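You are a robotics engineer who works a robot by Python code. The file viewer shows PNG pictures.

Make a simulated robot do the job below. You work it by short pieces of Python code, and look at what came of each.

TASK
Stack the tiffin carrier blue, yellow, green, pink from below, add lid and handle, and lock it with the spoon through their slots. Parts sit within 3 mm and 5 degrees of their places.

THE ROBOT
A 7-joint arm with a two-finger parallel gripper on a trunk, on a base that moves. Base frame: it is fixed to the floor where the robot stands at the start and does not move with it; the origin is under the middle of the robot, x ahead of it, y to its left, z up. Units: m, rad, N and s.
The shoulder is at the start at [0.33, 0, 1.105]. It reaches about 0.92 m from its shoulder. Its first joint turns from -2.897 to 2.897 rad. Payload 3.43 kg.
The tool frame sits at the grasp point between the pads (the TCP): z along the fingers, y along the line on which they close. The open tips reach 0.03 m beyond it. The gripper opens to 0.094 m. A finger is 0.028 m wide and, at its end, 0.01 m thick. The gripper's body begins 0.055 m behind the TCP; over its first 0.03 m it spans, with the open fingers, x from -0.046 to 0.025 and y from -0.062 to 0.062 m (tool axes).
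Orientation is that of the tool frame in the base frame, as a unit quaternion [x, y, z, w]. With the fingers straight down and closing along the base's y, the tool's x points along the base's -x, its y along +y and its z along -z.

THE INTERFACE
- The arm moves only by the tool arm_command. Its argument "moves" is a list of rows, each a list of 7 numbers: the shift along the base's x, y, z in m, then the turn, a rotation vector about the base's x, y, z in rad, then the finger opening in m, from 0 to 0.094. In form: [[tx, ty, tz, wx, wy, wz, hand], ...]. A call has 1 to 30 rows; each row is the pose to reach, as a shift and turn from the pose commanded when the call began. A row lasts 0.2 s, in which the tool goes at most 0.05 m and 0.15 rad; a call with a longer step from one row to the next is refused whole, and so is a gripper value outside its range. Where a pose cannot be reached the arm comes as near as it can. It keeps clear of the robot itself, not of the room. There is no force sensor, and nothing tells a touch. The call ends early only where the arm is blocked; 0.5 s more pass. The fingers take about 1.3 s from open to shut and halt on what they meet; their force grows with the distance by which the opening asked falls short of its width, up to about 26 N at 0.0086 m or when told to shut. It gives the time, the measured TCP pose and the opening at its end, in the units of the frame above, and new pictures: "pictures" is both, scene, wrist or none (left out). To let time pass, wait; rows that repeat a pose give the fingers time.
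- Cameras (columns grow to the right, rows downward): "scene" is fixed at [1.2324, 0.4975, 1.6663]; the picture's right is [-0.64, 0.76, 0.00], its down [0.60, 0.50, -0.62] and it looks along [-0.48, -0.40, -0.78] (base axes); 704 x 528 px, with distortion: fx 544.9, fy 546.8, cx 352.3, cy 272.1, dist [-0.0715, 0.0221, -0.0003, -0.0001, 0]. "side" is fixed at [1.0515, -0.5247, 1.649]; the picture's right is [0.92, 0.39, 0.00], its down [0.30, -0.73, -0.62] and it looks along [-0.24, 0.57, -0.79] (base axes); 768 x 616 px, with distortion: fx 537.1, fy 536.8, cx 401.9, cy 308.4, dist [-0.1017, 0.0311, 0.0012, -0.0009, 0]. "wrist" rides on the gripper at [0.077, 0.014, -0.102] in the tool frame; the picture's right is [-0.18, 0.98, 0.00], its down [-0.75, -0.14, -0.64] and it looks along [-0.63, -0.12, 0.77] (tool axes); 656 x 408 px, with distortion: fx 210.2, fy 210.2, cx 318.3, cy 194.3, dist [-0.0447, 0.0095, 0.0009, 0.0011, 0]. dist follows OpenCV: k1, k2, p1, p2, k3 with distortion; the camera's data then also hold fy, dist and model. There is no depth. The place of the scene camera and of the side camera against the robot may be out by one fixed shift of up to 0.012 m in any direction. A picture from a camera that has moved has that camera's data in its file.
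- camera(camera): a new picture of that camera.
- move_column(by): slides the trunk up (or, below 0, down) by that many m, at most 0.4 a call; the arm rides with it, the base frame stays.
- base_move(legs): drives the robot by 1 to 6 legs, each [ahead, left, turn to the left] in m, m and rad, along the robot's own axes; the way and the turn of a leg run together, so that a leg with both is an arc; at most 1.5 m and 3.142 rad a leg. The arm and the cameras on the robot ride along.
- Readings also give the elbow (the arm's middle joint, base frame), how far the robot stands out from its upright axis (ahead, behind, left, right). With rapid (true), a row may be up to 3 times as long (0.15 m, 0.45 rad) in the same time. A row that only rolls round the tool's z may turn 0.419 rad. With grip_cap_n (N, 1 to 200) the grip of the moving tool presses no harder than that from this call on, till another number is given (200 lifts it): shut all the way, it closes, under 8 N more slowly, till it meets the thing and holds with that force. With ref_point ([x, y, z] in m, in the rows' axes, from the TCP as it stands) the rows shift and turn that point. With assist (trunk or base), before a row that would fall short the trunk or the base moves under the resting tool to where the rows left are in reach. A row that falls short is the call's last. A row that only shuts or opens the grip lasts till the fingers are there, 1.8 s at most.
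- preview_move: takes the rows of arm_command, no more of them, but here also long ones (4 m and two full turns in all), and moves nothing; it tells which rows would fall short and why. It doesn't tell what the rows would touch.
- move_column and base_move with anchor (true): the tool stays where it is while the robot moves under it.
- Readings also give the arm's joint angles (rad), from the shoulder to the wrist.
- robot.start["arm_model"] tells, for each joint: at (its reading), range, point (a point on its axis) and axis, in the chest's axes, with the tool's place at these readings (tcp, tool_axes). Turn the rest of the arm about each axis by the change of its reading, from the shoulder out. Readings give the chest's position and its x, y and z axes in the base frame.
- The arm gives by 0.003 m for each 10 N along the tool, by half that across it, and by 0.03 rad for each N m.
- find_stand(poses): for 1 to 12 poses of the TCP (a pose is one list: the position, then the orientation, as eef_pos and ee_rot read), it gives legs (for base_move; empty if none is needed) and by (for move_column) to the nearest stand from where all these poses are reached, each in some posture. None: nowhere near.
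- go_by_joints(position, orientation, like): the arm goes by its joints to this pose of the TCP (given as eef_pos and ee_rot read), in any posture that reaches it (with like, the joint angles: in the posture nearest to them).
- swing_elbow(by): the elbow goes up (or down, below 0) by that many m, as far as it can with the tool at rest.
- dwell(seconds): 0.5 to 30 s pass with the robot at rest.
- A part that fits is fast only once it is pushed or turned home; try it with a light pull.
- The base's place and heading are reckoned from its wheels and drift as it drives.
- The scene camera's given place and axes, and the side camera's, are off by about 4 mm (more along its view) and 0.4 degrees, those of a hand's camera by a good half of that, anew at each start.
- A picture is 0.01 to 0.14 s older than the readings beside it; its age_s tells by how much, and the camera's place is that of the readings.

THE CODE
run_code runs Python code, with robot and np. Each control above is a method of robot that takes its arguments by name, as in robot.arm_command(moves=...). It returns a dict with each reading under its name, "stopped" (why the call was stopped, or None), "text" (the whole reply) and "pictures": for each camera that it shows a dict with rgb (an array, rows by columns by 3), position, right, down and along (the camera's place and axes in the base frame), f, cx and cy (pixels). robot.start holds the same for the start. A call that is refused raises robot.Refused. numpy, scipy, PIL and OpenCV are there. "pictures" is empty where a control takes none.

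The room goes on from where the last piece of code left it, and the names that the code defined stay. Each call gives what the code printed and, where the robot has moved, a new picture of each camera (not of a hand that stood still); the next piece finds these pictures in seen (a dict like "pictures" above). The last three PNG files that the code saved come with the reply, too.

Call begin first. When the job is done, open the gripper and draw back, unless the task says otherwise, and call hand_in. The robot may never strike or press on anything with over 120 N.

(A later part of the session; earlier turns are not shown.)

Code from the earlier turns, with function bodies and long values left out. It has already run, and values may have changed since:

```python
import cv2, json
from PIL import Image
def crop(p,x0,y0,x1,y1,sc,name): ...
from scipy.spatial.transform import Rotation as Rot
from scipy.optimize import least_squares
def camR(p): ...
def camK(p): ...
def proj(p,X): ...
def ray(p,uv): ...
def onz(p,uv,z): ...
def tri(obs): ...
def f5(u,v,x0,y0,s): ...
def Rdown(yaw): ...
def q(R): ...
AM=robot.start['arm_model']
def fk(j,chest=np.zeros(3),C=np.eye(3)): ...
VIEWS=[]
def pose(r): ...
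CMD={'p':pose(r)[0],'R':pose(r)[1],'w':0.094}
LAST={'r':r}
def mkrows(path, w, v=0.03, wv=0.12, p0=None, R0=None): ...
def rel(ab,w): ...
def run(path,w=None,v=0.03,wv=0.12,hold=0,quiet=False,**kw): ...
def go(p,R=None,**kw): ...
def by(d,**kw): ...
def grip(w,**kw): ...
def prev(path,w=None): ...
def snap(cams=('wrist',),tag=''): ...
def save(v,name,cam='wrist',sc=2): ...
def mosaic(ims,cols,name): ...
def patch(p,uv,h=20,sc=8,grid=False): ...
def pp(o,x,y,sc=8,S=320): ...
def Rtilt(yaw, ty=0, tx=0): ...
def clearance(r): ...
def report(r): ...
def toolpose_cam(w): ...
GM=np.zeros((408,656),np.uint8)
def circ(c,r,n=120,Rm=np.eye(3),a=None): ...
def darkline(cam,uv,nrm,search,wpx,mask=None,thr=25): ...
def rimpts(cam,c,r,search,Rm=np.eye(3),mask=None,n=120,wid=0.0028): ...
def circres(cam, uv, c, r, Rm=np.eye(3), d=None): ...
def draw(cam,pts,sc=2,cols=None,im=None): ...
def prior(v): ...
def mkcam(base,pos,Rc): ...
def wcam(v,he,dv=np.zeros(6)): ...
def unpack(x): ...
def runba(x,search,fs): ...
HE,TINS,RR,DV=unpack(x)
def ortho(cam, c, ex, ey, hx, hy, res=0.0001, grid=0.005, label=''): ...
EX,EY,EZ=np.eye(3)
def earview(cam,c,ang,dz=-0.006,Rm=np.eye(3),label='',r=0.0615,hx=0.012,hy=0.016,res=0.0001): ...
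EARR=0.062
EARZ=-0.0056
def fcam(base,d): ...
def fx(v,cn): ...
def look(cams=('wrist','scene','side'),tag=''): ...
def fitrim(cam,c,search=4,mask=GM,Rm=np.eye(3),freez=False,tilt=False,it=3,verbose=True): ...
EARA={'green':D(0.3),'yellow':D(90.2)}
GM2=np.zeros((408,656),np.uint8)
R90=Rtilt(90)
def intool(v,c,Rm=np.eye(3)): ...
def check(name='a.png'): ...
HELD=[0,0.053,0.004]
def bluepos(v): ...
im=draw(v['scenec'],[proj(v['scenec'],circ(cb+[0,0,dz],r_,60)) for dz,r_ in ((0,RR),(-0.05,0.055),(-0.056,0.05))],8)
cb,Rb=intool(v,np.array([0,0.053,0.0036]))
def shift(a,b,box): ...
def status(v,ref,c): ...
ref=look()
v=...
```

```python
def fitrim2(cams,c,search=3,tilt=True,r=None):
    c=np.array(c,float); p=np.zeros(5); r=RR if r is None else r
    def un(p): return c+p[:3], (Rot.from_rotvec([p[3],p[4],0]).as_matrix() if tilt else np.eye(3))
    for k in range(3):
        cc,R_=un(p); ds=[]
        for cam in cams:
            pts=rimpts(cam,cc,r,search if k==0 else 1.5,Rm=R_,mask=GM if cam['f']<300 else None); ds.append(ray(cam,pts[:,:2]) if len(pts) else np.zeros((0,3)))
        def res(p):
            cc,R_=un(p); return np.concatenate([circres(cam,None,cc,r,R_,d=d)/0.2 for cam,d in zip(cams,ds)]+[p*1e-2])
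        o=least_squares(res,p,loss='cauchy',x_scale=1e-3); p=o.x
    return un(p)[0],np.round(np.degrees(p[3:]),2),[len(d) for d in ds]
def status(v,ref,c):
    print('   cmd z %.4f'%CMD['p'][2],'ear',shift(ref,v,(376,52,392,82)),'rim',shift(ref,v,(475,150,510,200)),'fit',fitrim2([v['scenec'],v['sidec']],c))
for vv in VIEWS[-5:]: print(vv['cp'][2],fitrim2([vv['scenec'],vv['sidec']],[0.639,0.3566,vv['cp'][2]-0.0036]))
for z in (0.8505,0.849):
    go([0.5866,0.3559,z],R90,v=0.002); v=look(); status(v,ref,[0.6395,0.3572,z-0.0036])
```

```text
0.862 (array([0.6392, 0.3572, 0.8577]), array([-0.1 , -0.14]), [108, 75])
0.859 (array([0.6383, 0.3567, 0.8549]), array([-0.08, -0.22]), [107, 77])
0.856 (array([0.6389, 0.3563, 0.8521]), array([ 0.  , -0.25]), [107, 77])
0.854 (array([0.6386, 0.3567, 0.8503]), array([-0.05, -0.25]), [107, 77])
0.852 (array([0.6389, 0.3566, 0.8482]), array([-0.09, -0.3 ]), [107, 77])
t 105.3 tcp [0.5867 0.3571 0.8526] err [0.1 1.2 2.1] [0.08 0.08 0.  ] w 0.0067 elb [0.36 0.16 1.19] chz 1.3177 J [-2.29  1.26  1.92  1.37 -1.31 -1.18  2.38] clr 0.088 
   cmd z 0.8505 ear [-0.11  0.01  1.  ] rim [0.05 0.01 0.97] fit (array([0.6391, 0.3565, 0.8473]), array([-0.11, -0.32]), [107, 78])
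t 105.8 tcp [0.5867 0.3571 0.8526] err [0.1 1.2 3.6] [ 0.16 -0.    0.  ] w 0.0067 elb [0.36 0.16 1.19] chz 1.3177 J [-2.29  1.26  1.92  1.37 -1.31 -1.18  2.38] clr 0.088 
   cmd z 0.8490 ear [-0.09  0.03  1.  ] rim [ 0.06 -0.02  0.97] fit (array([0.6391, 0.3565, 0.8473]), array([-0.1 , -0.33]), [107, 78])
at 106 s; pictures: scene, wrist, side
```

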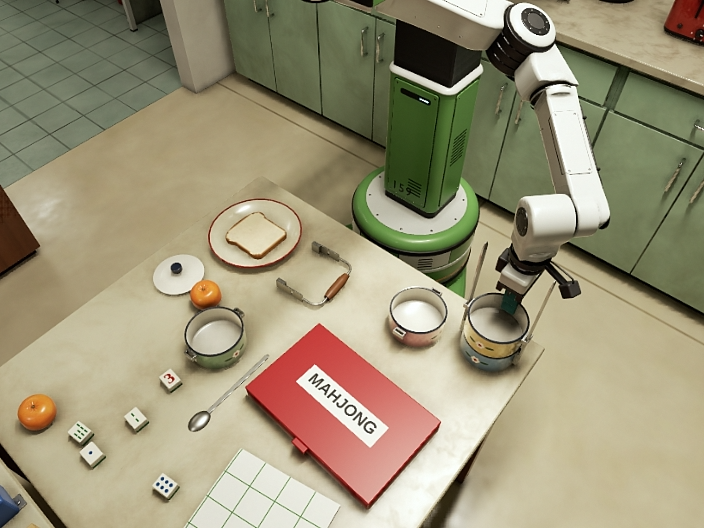

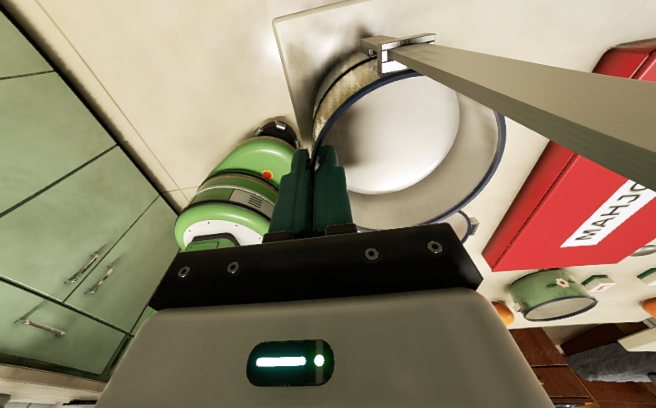

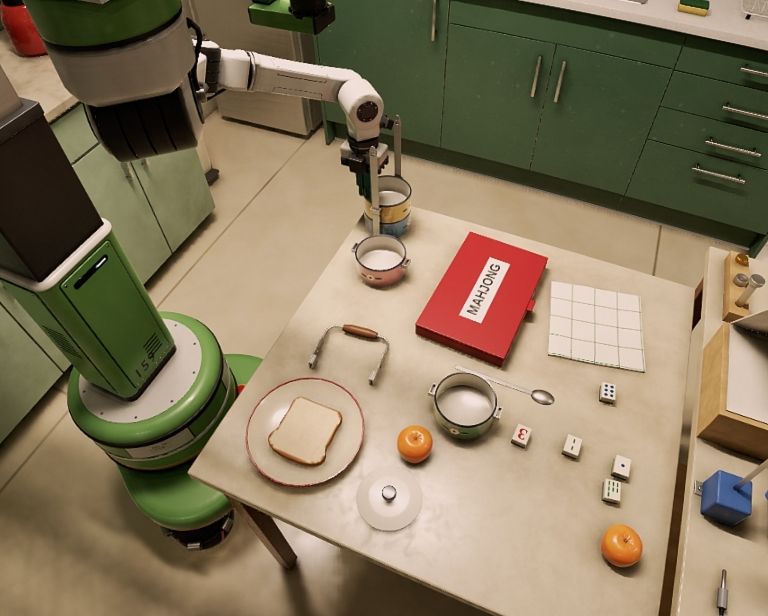

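```python
go([0.5866,0.3561,0.8508],R90)
grip(0.022,hold=2); v=look(); print(fitrim2([v['scenec'],v['sidec']],[0.6391,0.3565,0.8473]))
go([0.5866,0.3561,0.90],R90,v=0.012)
go([0.5866,0.3561,1.08],R90,v=0.025)
v=look(); print(fitrim2([v['scenec'],v['sidec']],[0.6391,0.3565,0.8473]))
crop(v['scene'],440,230,570,390,6,'a.png')
```

```text
t 106.2 tcp [0.5868 0.3571 0.8527] err [0.2 1.  1.9] [0.08 0.08 0.  ] w 0.0067 elb [0.36 0.16 1.19] chz 1.3176 J [-2.29  1.26  1.92  1.37 -1.31 -1.18  2.38] clr 0.089 
t 107.6 tcp [0.5855 0.3569 0.851 ] err [-1.1  0.8  0.2] [0.08 0.08 0.  ] w 0.0215 elb [0.36 0.16 1.19] chz 1.3176 J [-2.29  1.25  1.92  1.36 -1.31 -1.18  2.38] clr 0.087 
(array([0.6392, 0.3566, 0.8473]), array([-0.1 , -0.29]), [107, 79])
t 109.3 tcp [0.5868 0.3569 0.8995] err [ 0.2  0.8 -0.5] [0.24 0.08 0.  ] w 0.0215 elb [0.35 0.16 1.22] chz 1.3176 J [-2.31  1.34  1.89  1.46 -1.36 -1.23  2.35] clr 0.120 
t 111.9 tcp [0.5864 0.356  1.08  ] err [-0.2 -0.1  0. ] [ 0.16 -0.    0.  ] w 0.0215 elb [0.33 0.15 1.32] chz 1.3083 J [-2.36  1.62  1.68  1.64 -1.61 -1.46  2.3 ] clr 0.281 
(array([0.6393, 0.3566, 0.8473]), array([-0.12, -0.26]), [118, 105])
at 112 s; pictures: scene, wrist, side, a.png
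```

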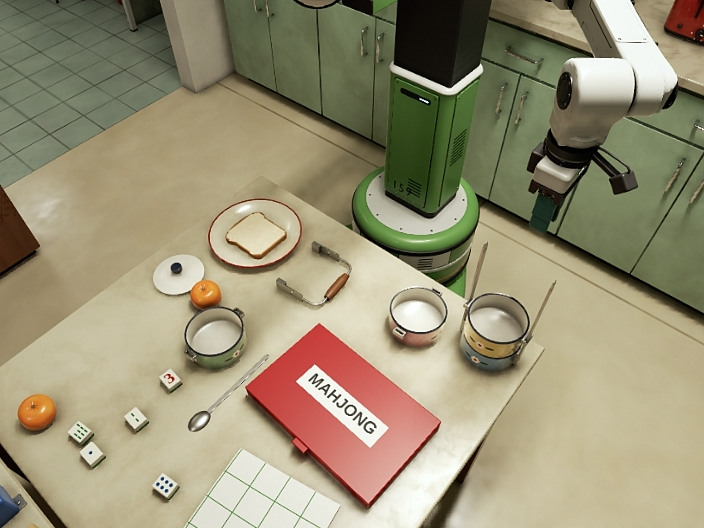

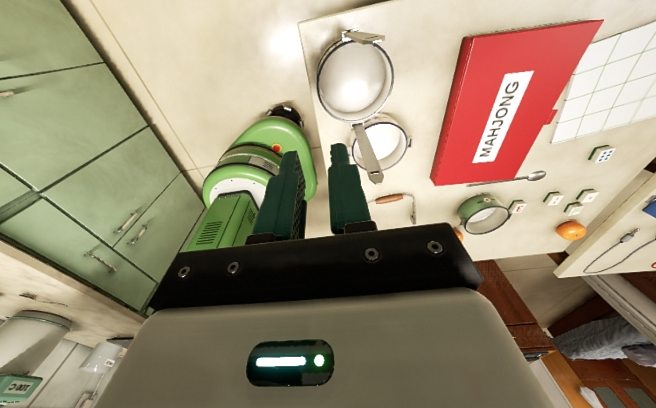

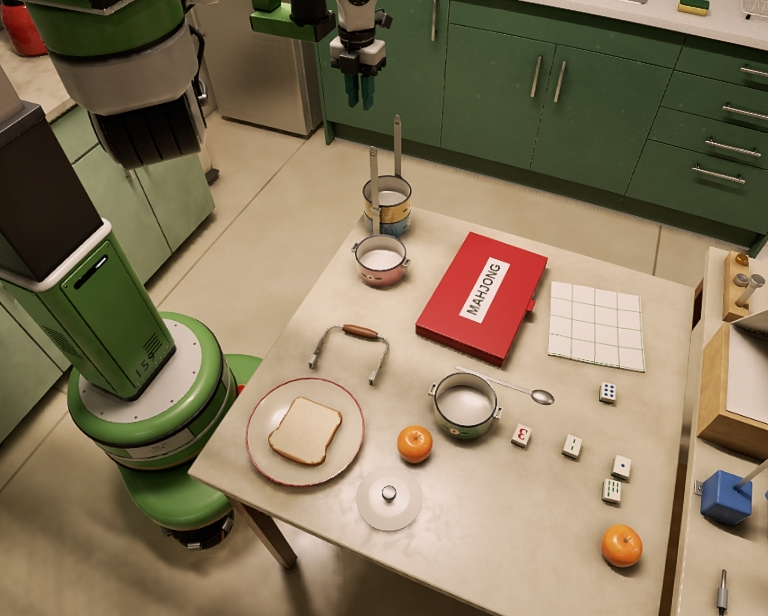

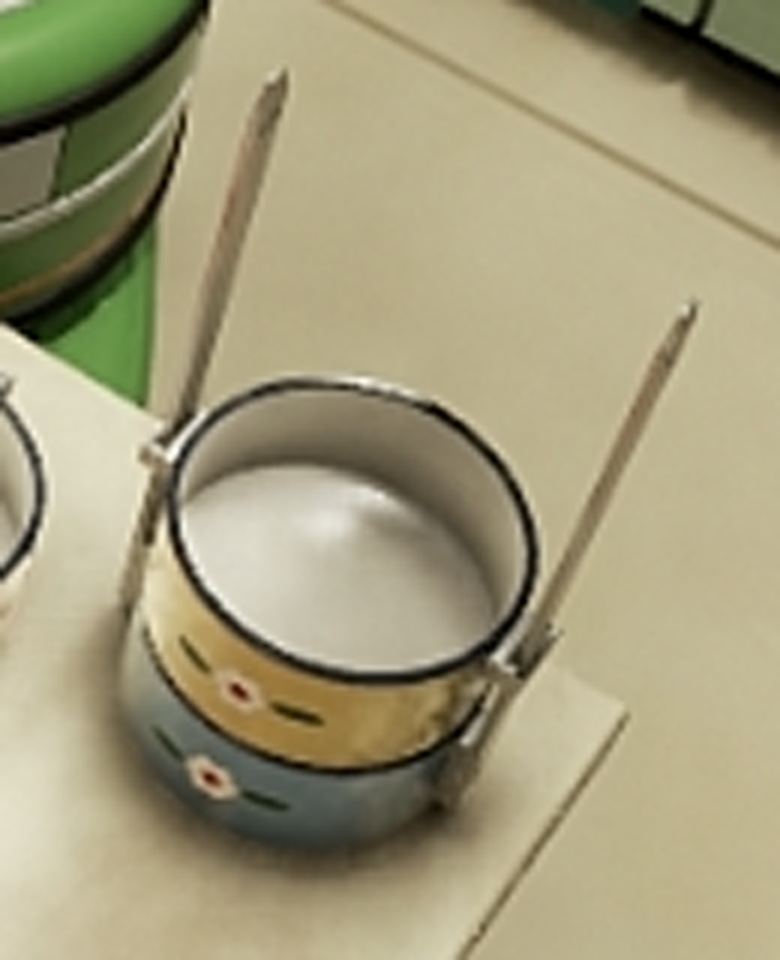

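```python
run([([0.80,0.35,1.09],R90),([0.86,0.30,0.99],Rtilt(120)),([0.95,0.05,0.92],Rtilt(170))],w=0.03)
G=TINS['green']; RG=Rtilt(180.3)
pg=np.array([G[0],G[1],0])-RG[:,1]*0.053
go(pg+[0,0,0.85],RG); v=look()
c,_,_=fitrim(v['c'],G,mask=None)
mosaic([earview(v['c'],c,EARA['green']+np.pi,EARZ,r=EARR)],1,'a.png')
```

```text
t 118.2 tcp [0.9488 0.0506 0.9214] err [-1.2  0.6  1.4] [ 0.12  0.1  -0.44] w 0.0294 elb [0.67 0.21 1.2 ] chz 1.3093 J [-1.37  1.28  1.8   1.74 -1.24 -1.41 -0.24] clr 0.200 
t 120.1 tcp [ 0.9739 -0.105   0.85  ] err [ 0.2 -0.2  0. ] [-0.11 -0.    0.04] w 0.0294 elb [0.76 0.13 1.13] chz 1.3065 J [-1.05  1.08  1.8   1.68 -1.05 -1.42 -0.74] clr 0.228 
rim [ 0.973  -0.0516  0.7958] normal [0. 0. 1.] n 106 med px 0.17
at 120 s; pictures: scene, wrist, side, a.png
```

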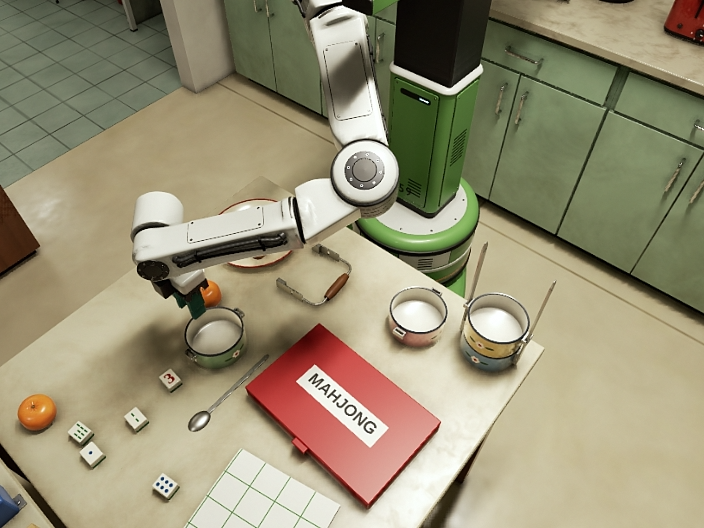

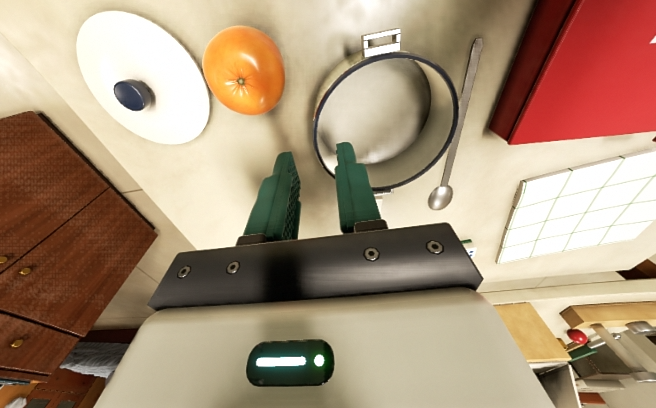

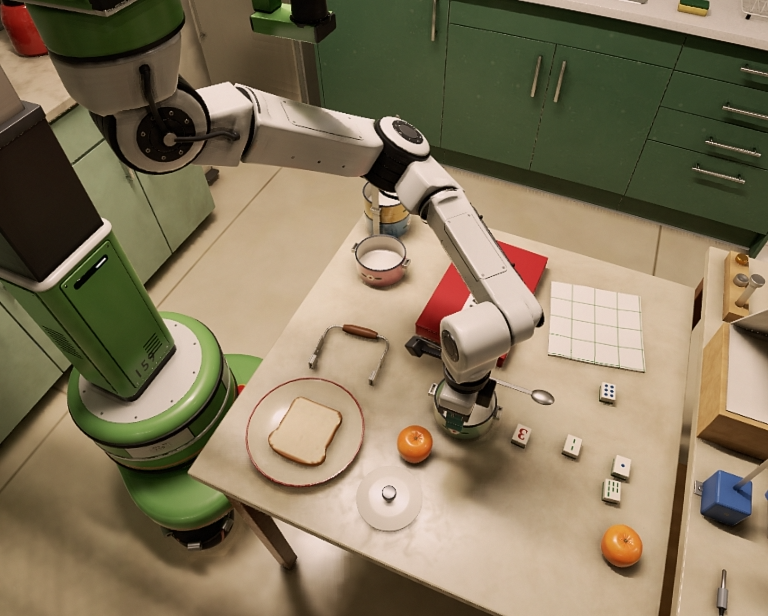

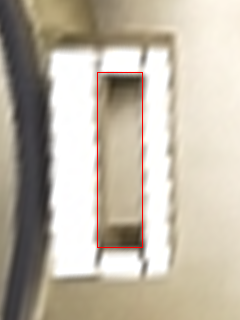

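```python
yref=[vv for vv in VIEWS if abs(vv['cp'][2]-1.05)<1e-6 and vv['w']<0.01][0]
go(pg+[-0.0002,0,0.800],RG,v=0.015)
grip(0.012); grip(0.0,hold=3)
by([0,0,0.02],v=0.01); by([0,0,0.10],v=0.02); v=look()
fitrim(v['tc'],HELD,mask=GM2,freez=True,tilt=False,search=5); print(shift(yref,v,(380,38,432,76)))
run([([0.94,0.08,0.95],Rtilt(150)),([0.85,0.33,0.99],R90),([0.80,0.357,1.10],R90),([0.5866,0.3564,1.10],R90)])
v=check('a.png'); print(shift(yref,v,(380,38,432,76)), fitrim2([v['scenec'],v['sidec']],[0.6395,0.3572,1.096],search=4))
print(fitrim2([yref['scenec'],yref['sidec']],[0.6395,0.3572,1.046],search=4),yref['cp'])
```

```text
t 121.8 tcp [ 0.9728 -0.1047  0.7988] err [-0.7  0.1 -1.2] [ 0.   -0.11 -0.07] w 0.0294 elb [0.75 0.12 1.1 ] chz 1.3065 J [-1.04  1.    1.85  1.57 -0.98 -1.34 -0.68] clr 0.225 
t 122.5 tcp [ 0.9723 -0.1059  0.7991] err [-1.2 -1.1 -0.9] [ 0.   -0.11 -0.07] w 0.0123 elb [0.75 0.12 1.1 ] chz 1.3065 J [-1.04  1.    1.85  1.58 -0.99 -1.34 -0.68] clr 0.225 
t 123.9 tcp [ 0.9725 -0.1058  0.7988] err [-1.  -1.  -1.2] [ 0.   -0.11 -0.07] w 0.0069 elb [0.75 0.12 1.1 ] chz 1.3065 J [-1.04  1.    1.85  1.57 -0.99 -1.34 -0.68] clr 0.225 
t 125.3 tcp [ 0.9731 -0.1048  0.8192] err [-0.4  0.  -0.8] [-0.11 -0.    0.04] w 0.0069 elb [0.75 0.13 1.11] chz 1.3081 J [-1.05  1.04  1.84  1.62 -1.01 -1.36 -0.7 ] clr 0.225 
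t 127.1 tcp [ 0.9736 -0.1056  0.9202] err [ 0.1 -0.8  0.2] [0.   0.   0.04] w 0.0069 elb [0.76 0.15 1.16] chz 1.3075 J [-1.06  1.16  1.72  1.8  -1.14 -1.52 -0.78] clr 0.238 
rim [-0.      0.0526  0.003 ] normal [0. 0. 1.] n 64 med px 0.13
[-0.67  0.47  0.95]
t 135.4 tcp [0.5864 0.3564 1.1002] err [-0.2  0.   0.2] [-0.08 -0.08 -0.16] w 0.0069 elb [0.32 0.15 1.33] chz 1.3048 J [-2.37  1.65  1.65  1.64 -1.65 -1.48  2.31] clr 0.302 
rim [-0.0001  0.0533  0.0041] normal [0.003  0.0026 1.    ] n 58 med px 0.11
tin in base [0.6401 0.3564 1.0965]
[-0.58  0.49  0.99] (array([0.6391, 0.3568, 1.0967]), array([ 0.09, -0.43]), [104, 51])
(array([0.6393, 0.3583, 1.0457]), array([ 0.12, -0.63]), [90, 47]) [0.5866 0.3572 1.05  ]
at 135 s; pictures: scene, wrist, side, a.png
```

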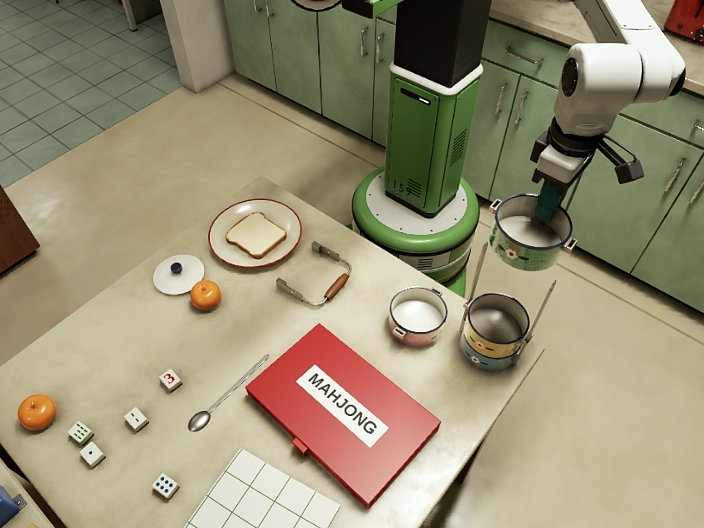

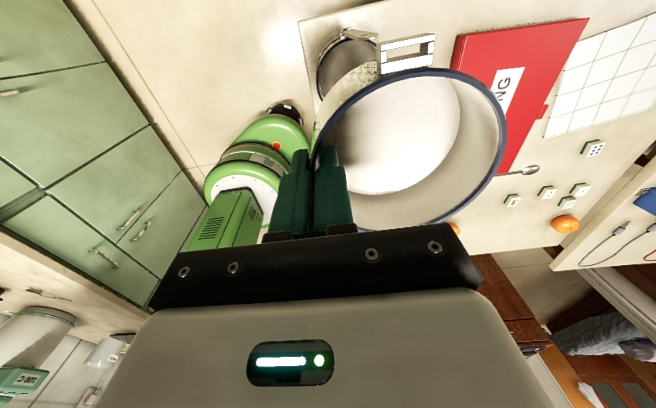

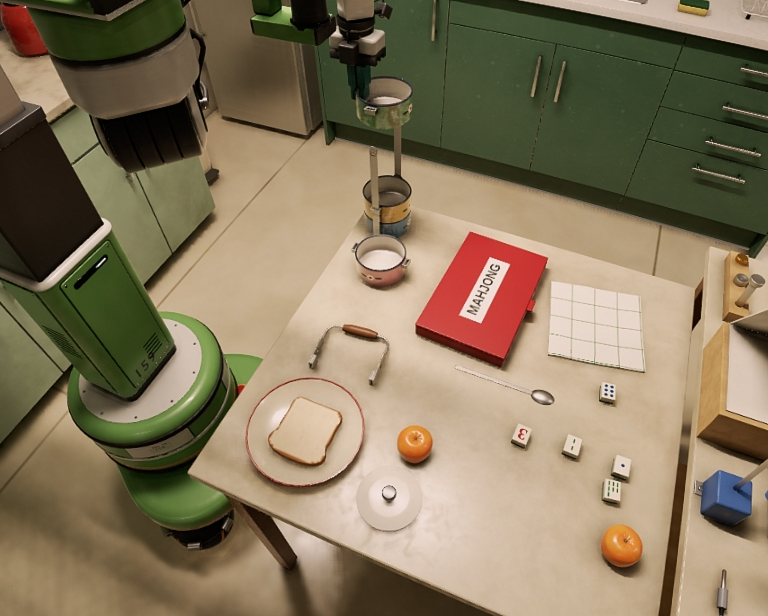

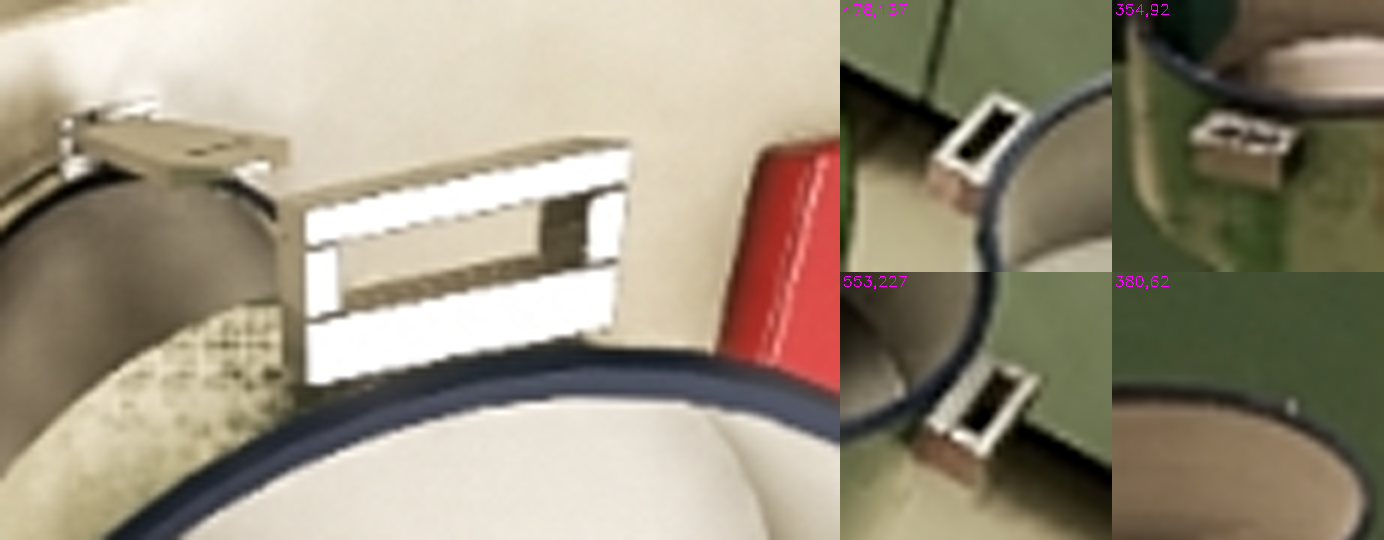

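```python
go([0.5868,0.3566,1.045],R90,v=0.012,quiet=True)
go([0.5868,0.3566,1.027],R90,v=0.005); v=check('a.png'); print(fitrim2([v['scenec'],v['sidec']],[0.6395,0.3572,1.023],search=4))
for vv in VIEWS:
    if vv['w']<0.01 and 0.99<vv['cp'][2]<1.04 and 'scenec' in vv: print(vv['cp'],fitrim2([vv['scenec'],vv['sidec']],[0.6395,0.3572,vv['cp'][2]-0.004],search=4))
```

```text
t 138.5 tcp [0.5858 0.3583 1.0285] err [-1.   1.7  1.5] [-0.08 -0.08 -0.16] w 0.0069 elb [0.33 0.16 1.29] chz 1.3061 J [-2.35  1.55  1.74  1.61 -1.54 -1.4   2.31] clr 0.233 
rim [-0.0002  0.0535  0.0047] normal [0.0041 0.0127 0.9999] n 58 med px 0.11
tin in base [0.6404 0.3575 1.0232]
(array([0.6388, 0.3581, 1.0244]), array([ 0.15, -0.3 ]), [100, 40])
[0.5866 0.3572 1.033 ] (array([0.6396, 0.3588, 1.0295]), array([ 0.17, -0.45]), [99, 42])
[0.5866 0.3572 1.025 ] (array([0.6393, 0.3589, 1.0204]), array([ 0.03, -0.21]), [104, 46])
[0.5866 0.3572 1.019 ] (array([0.6384, 0.3585, 1.0152]), array([ 0.09, -0.23]), [103, 48])
[0.5864 0.3567 0.995 ] (array([0.6386, 0.3581, 0.9916]), array([ 0.18, -0.38]), [103, 42])
[0.5868 0.3566 1.027 ] (array([0.6388, 0.3581, 1.0244]), array([ 0.15, -0.3 ]), [100, 40])
at 139 s; pictures: scene, wrist, side, a.png
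```

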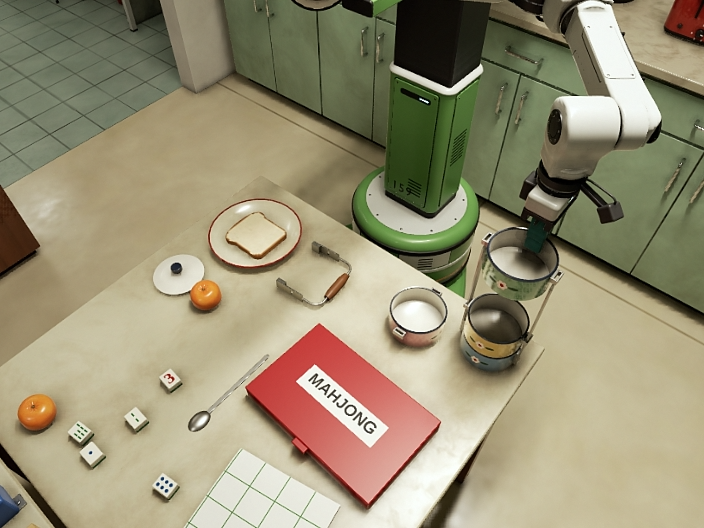

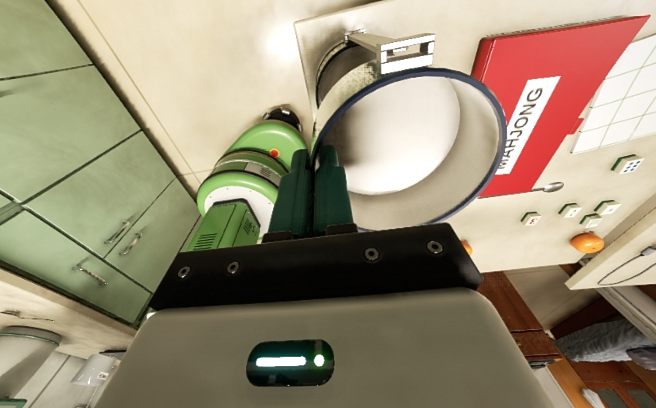

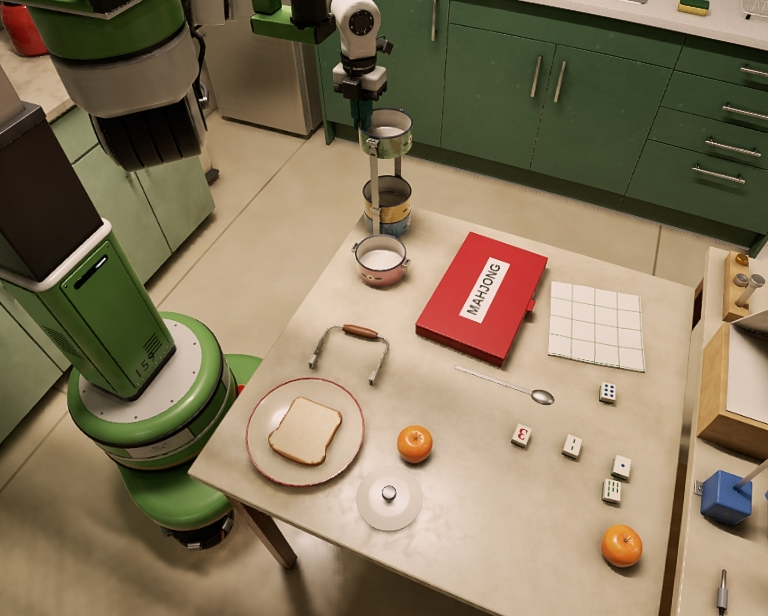

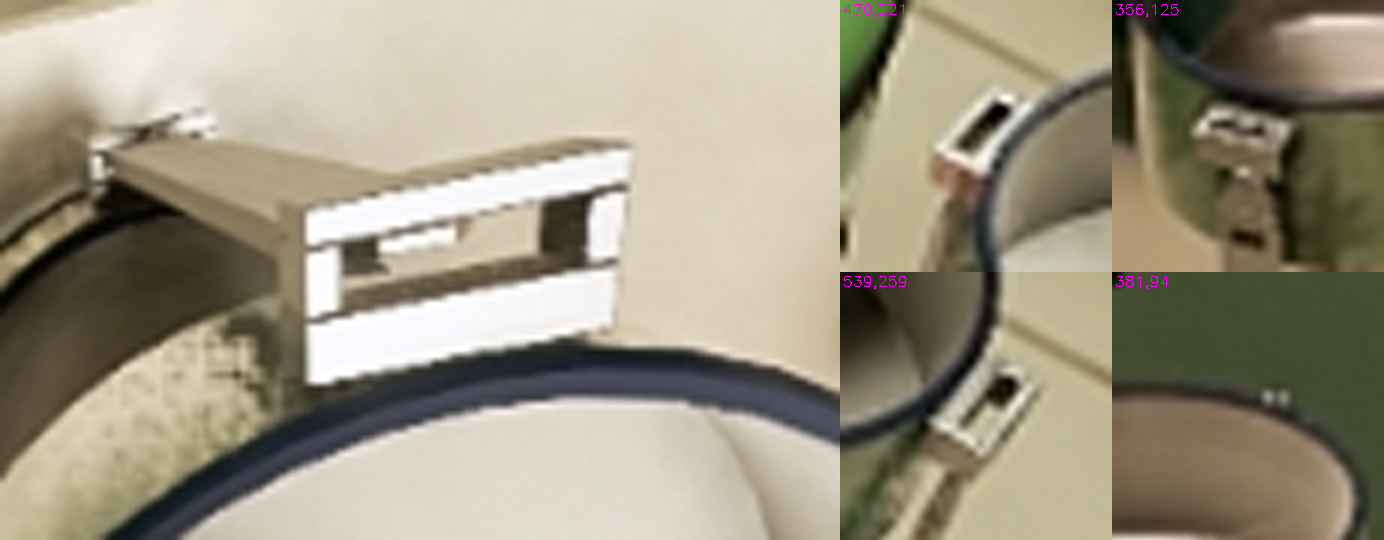

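```python
go([0.5868,0.3565,1.015],R90,v=0.003); v=check('a.png'); print(fitrim2([v['scenec'],v['sidec']],[0.6395,0.3572,1.012],search=4))
go([0.5868,0.3564,0.995],R90,v=0.004); v=check('b.png'); print(fitrim2([v['scenec'],v['sidec']],[0.6395,0.3572,0.992],search=4))
```

```text
t 140.2 tcp [0.5853 0.3569 1.015 ] err [-1.5  0.4  0. ] [-0.08 -0.08 -0.16] w 0.0069 elb [0.33 0.16 1.29] chz 1.3061 J [-2.35  1.52  1.75  1.6  -1.52 -1.39  2.31] clr 0.221 
rim [-0.0002  0.0535  0.0047] normal [0.004  0.0126 0.9999] n 58 med px 0.10
tin in base [0.6402 0.3565 1.0105]
(array([0.6392, 0.3579, 1.0119]), array([ 0.3, -0.5]), [105, 38])
t 142.0 tcp [0.5863 0.3582 0.9956] err [-0.5  1.8  0.6] [-0.16 -0.16 -0.16] w 0.0069 elb [0.33 0.16 1.27] chz 1.3061 J [-2.35  1.49  1.78  1.59 -1.49 -1.37  2.32] clr 0.202 
rim [0.0003 0.0525 0.0026] normal [ 0.0099 -0.0139  0.9999] n 58 med px 0.12
tin in base [0.639  0.3572 0.993 ]
(array([0.6389, 0.3569, 0.9927]), array([ 0.27, -0.43]), [106, 36])
at 142 s; pictures: scene, wrist, side, a.png, b.png
```

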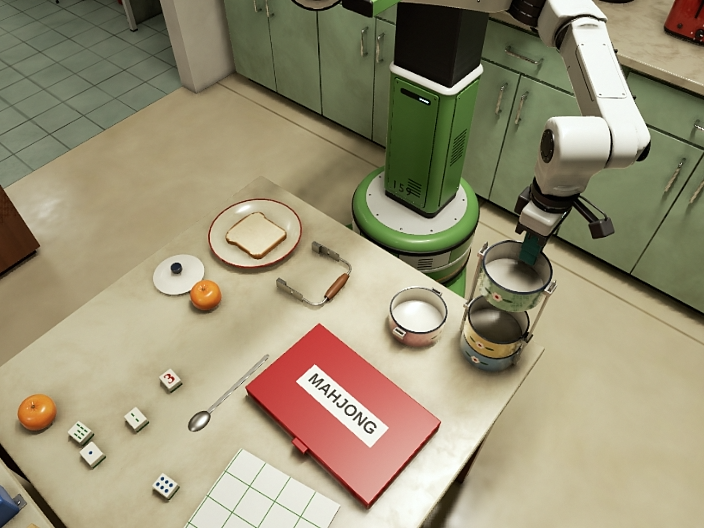

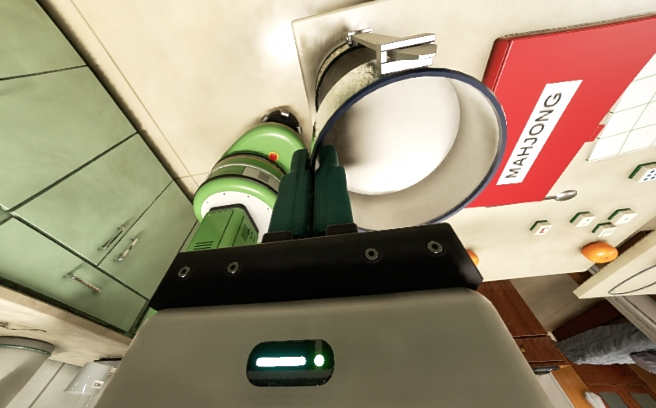

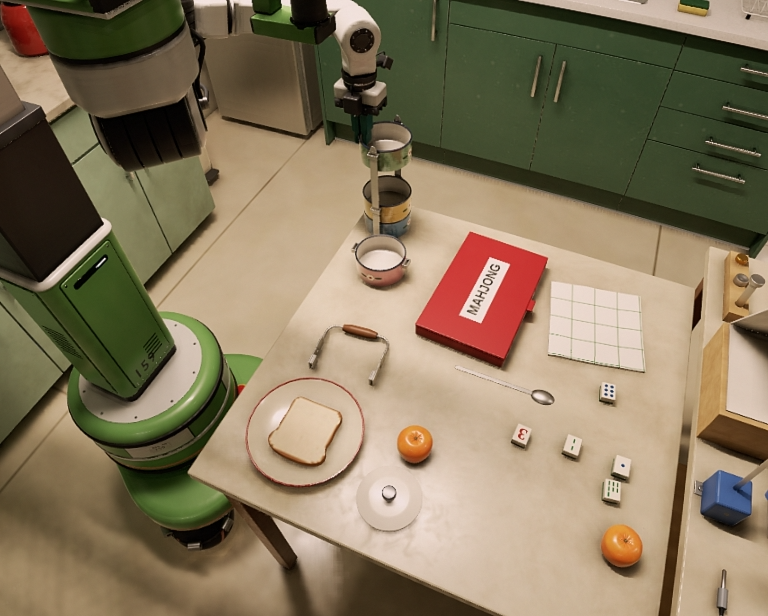

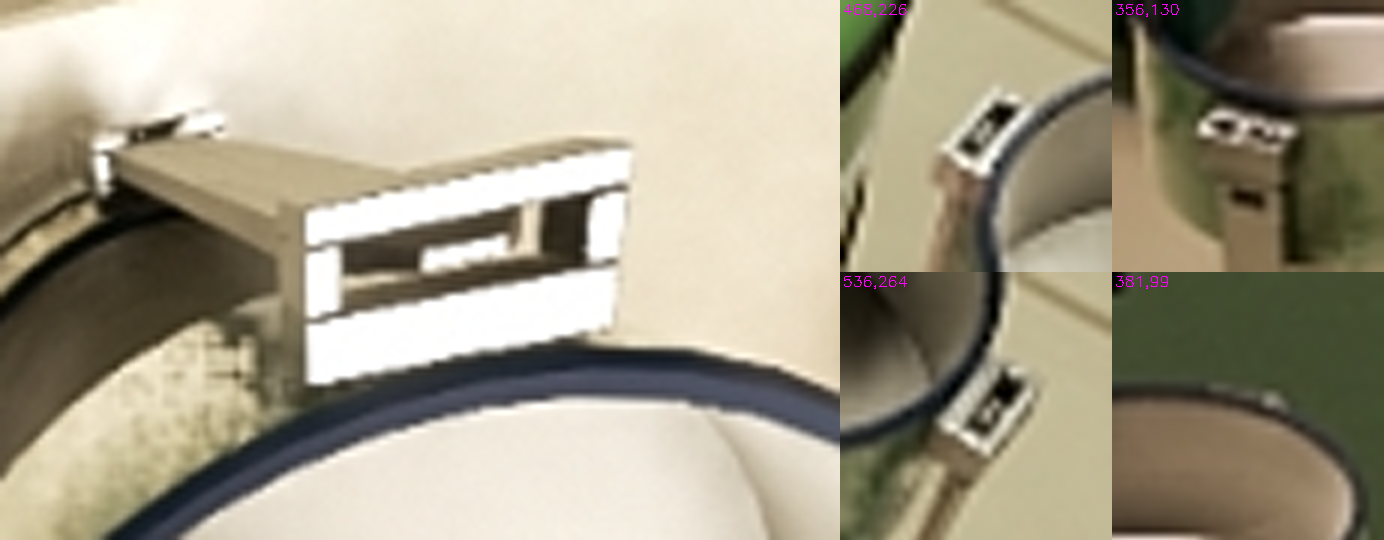

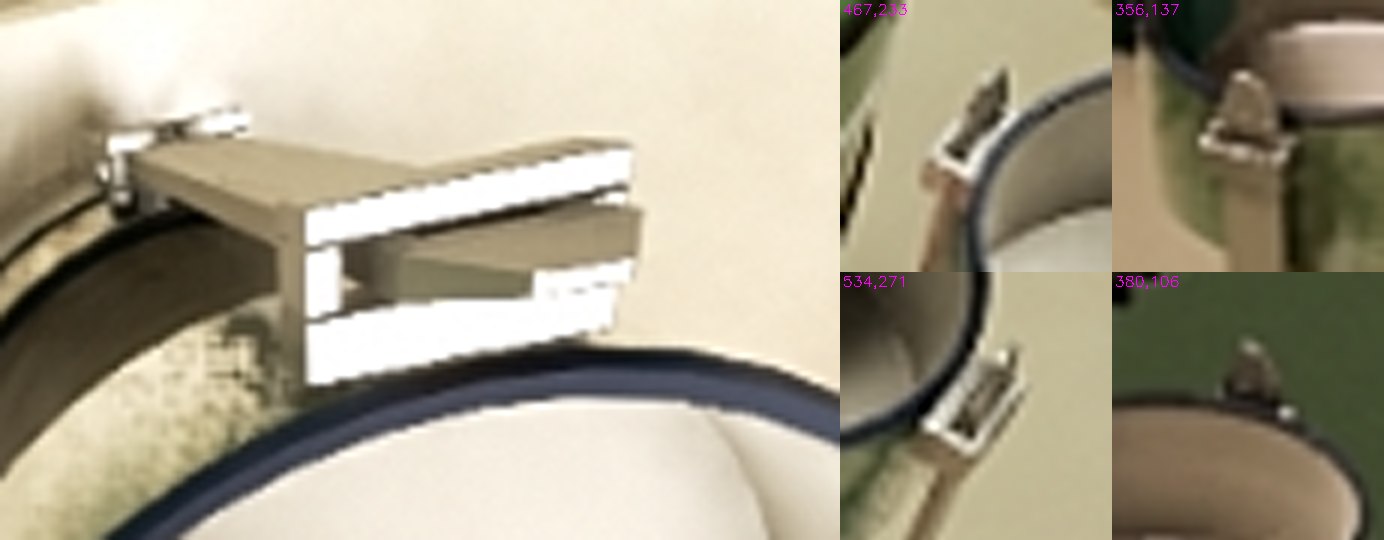

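```python
go([0.5868,0.3560,0.95],R90,v=0.008,quiet=True)
go([0.5869,0.3558,0.913],R90,v=0.006); ref=v=check('a.png'); status(v,ref,[0.6393,0.3566,0.910])
for z in (0.907,0.904,0.902,0.9005):
    go([0.5869,0.3558,z],R90,v=0.002); v=look(); status(v,ref,[0.6393,0.3566,z-0.003])
```

```text
t 146.0 tcp [0.586  0.3575 0.9131] err [-0.9  1.7  0.1] [-0.16 -0.16 -0.16] w 0.0069 elb [0.34 0.16 1.22] chz 1.3041 J [-2.32  1.38  1.86  1.5  -1.4  -1.27  2.34] clr 0.132 
rim [0.001  0.0517 0.0002] normal [ 0.0133 -0.0453  0.9989] n 32 med px 0.08
tin in base [0.6384 0.3573 0.9128]
   cmd z 0.9130 ear [0. 0. 1.] rim [0. 0. 1.] fit (array([0.6388, 0.357 , 0.9099]), array([ 0.17, -0.37]), [105, 76])
t 147.4 tcp [0.5867 0.3566 0.9075] err [-0.2  0.8  0.5] [-0.16 -0.16 -0.16] w 0.0069 elb [0.34 0.16 1.22] chz 1.3041 J [-2.32  1.37  1.87  1.49 -1.39 -1.26  2.34] clr 0.125 
   cmd z 0.9070 ear [-0.1  -0.11  0.99] rim [ 1.34 -1.38  0.96] fit (array([0.6396, 0.3563, 0.9043]), array([ 0.16, -0.43]), [106, 75])
t 148.1 tcp [0.5878 0.3563 0.9046] err [0.9 0.5 0.6] [-0.16 -0.16 -0.16] w 0.0069 elb [0.35 0.16 1.22] chz 1.3041 J [-2.32  1.36  1.87  1.49 -1.38 -1.26  2.34] clr 0.123 
   cmd z 0.9040 ear [-0.12 -0.13  0.99] rim [ 1.84 -2.39  0.92] fit (array([0.6396, 0.3562, 0.9014]), array([ 0.01, -0.34]), [108, 70])
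t 148.8 tcp [0.587  0.3564 0.9031] err [0.1 0.6 1.1] [-0.16 -0.16 -0.16] w 0.0069 elb [0.35 0.16 1.22] chz 1.3041 J [-2.32  1.36  1.87  1.48 -1.38 -1.26  2.35] clr 0.123 
   cmd z 0.9020 ear [-0.11 -0.07  0.99] rim [ 2.26 -3.05  0.9 ] fit (array([0.6389, 0.3571, 0.8998]), array([ 0.03, -0.25]), [103, 72])
t 149.1 tcp [0.587  0.3565 0.903 ] err [0.1 0.7 2.5] [-0.16 -0.16 -0.16] w 0.0069 elb [0.35 0.16 1.22] chz 1.3042 J [-2.32  1.36  1.87  1.48 -1.38 -1.26  2.35] clr 0.123 
   cmd z 0.9005 ear [-0.14 -0.07  1.  ] rim [ 2.27 -3.09  0.9 ] fit (array([0.639 , 0.357 , 0.8993]), array([ 0.01, -0.29]), [105, 70])
at 149 s; pictures: scene, wrist, side, a.png
```

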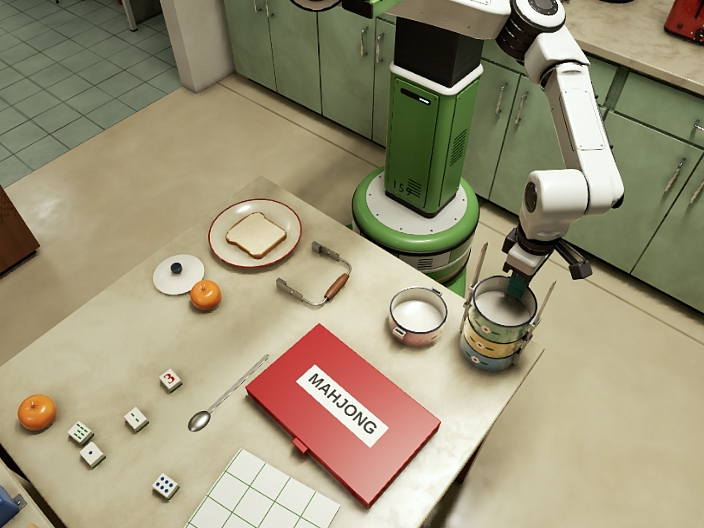

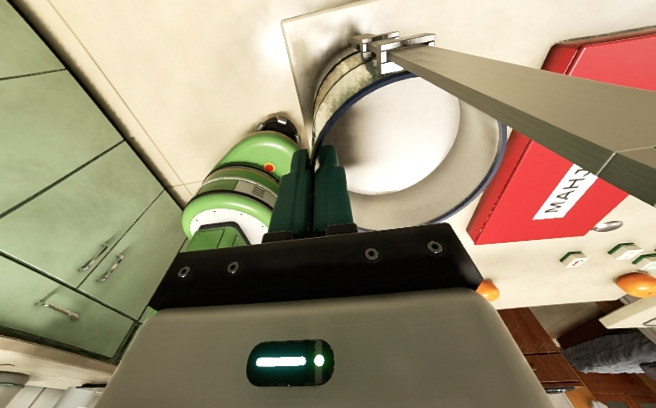

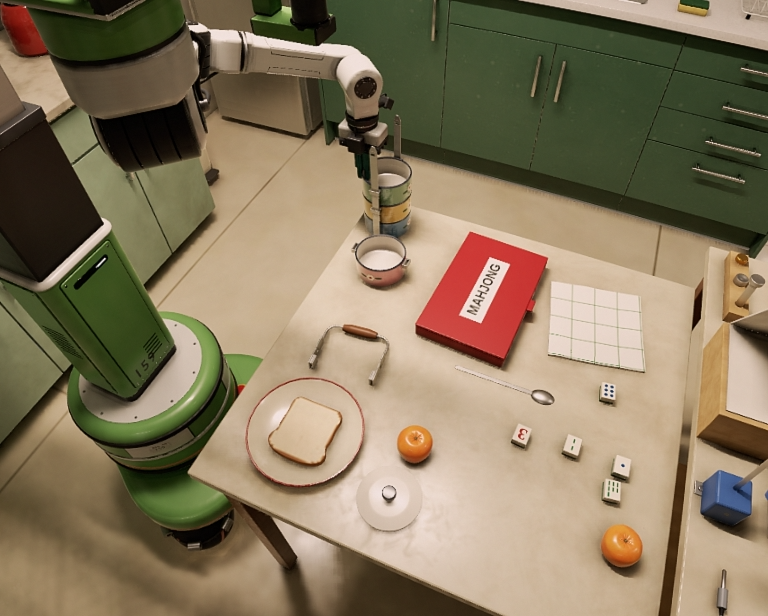

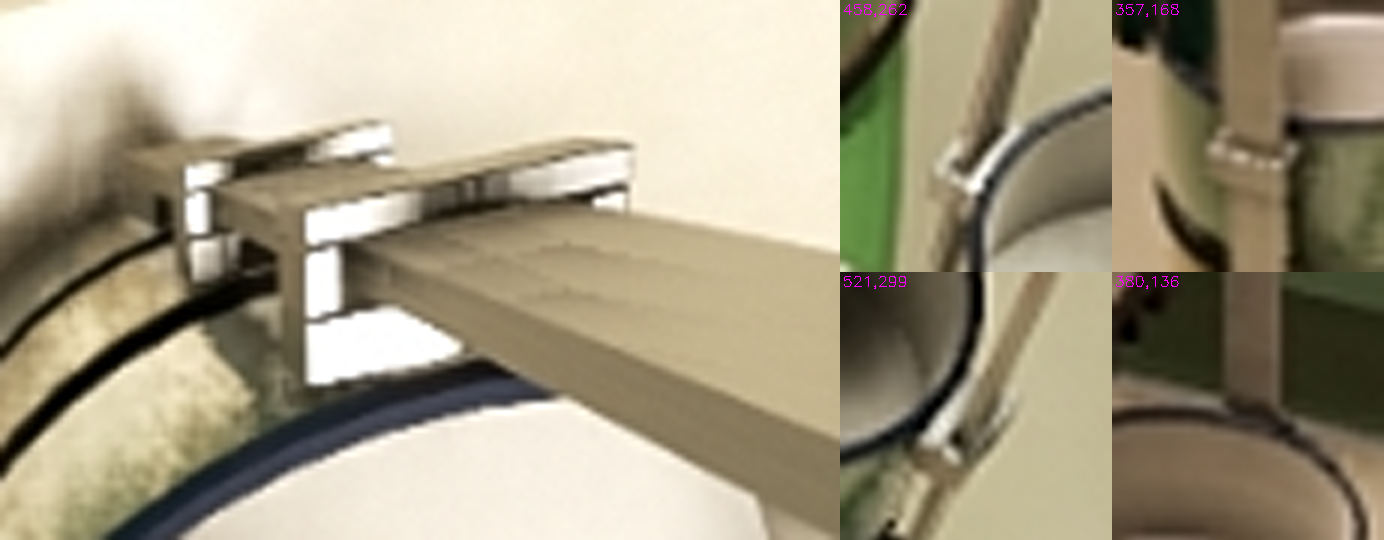

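```python
go([0.5869,0.3558,0.902],R90,quiet=True)
grip(0.022,hold=2,quiet=True)
go([0.5869,0.3558,0.95],R90,v=0.012,quiet=True)
go([0.5869,0.3558,1.08],R90,v=0.025)
v=look(); print(fitrim2([v['scenec'],v['sidec']],[0.6391,0.3565,0.8993]))
run([([0.80,0.35,1.09],R90),([0.86,0.28,1.0],Rtilt(130)),([0.80,0.15,0.95],Rtilt(180)),([0.69,0.155,0.93],Rtilt(180))],w=0.03)
v=look(); c,_,_=fitrim(v['c'],TINS['pink'],mask=None)
def j6(r):
    j=r['joint angles'];R=np.eye(3)
    for i in range(5):
        a=np.array(AM['axis'][i]);R=R@Rot.from_rotvec(a/np.linalg.norm(a)*(j[i]-AM['at'][i])).as_matrix()
    return fk(j,np.array(r['chest position']))[0][5],R@np.array(AM['axis'][5])
w6,a6=j6(LAST['r']); print(w6,a6)
pts=np.array([w6-a6*t for t in np.arange(-0.06,0.121,0.02)])
mosaic([draw(v[cn+'c'],[proj(v[cn+'c'],pts)],3)[y0*3:y0*3+750,x0*3:x0*3+750] for cn,x0,y0 in (('scene',330,110),('side',260,50))],2,'a.png')
Image.fromarray(ortho(v['c'],c+[0,0,EARZ],EX,EY,0.08,0.08,res=0.0002,grid=0.01)).save('b.png')
```

```text
t 154.2 tcp [0.5877 0.3574 1.0807] err [0.8 1.6 0.7] [-0.   -0.16 -0.16] w 0.022 elb [0.32 0.16 1.32] chz 1.3126 J [-2.36  1.6   1.67  1.63 -1.59 -1.47  2.31] clr 0.281 
(array([0.6394, 0.3568, 0.8991]), array([ 0.05, -0.18]), [119, 104])
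t 161.8 tcp [0.689  0.1551 0.9314] err [-1.   0.1  1.4] [ 0.34 -0.11 -0.11] w 0.03 elb [0.38 0.18 1.23] chz 1.3114 J [-2.21  1.4   1.99  2.12 -1.19 -1.31  0.  ] clr 0.185 
rim [0.6848 0.2162 0.7955] normal [0. 0. 1.] n 110 med px 0.19
[0.689  0.1541 1.1363] [-0.0001 -1.     -0.0068]
at 162 s; pictures: scene, wrist, side, a.png, b.png
```

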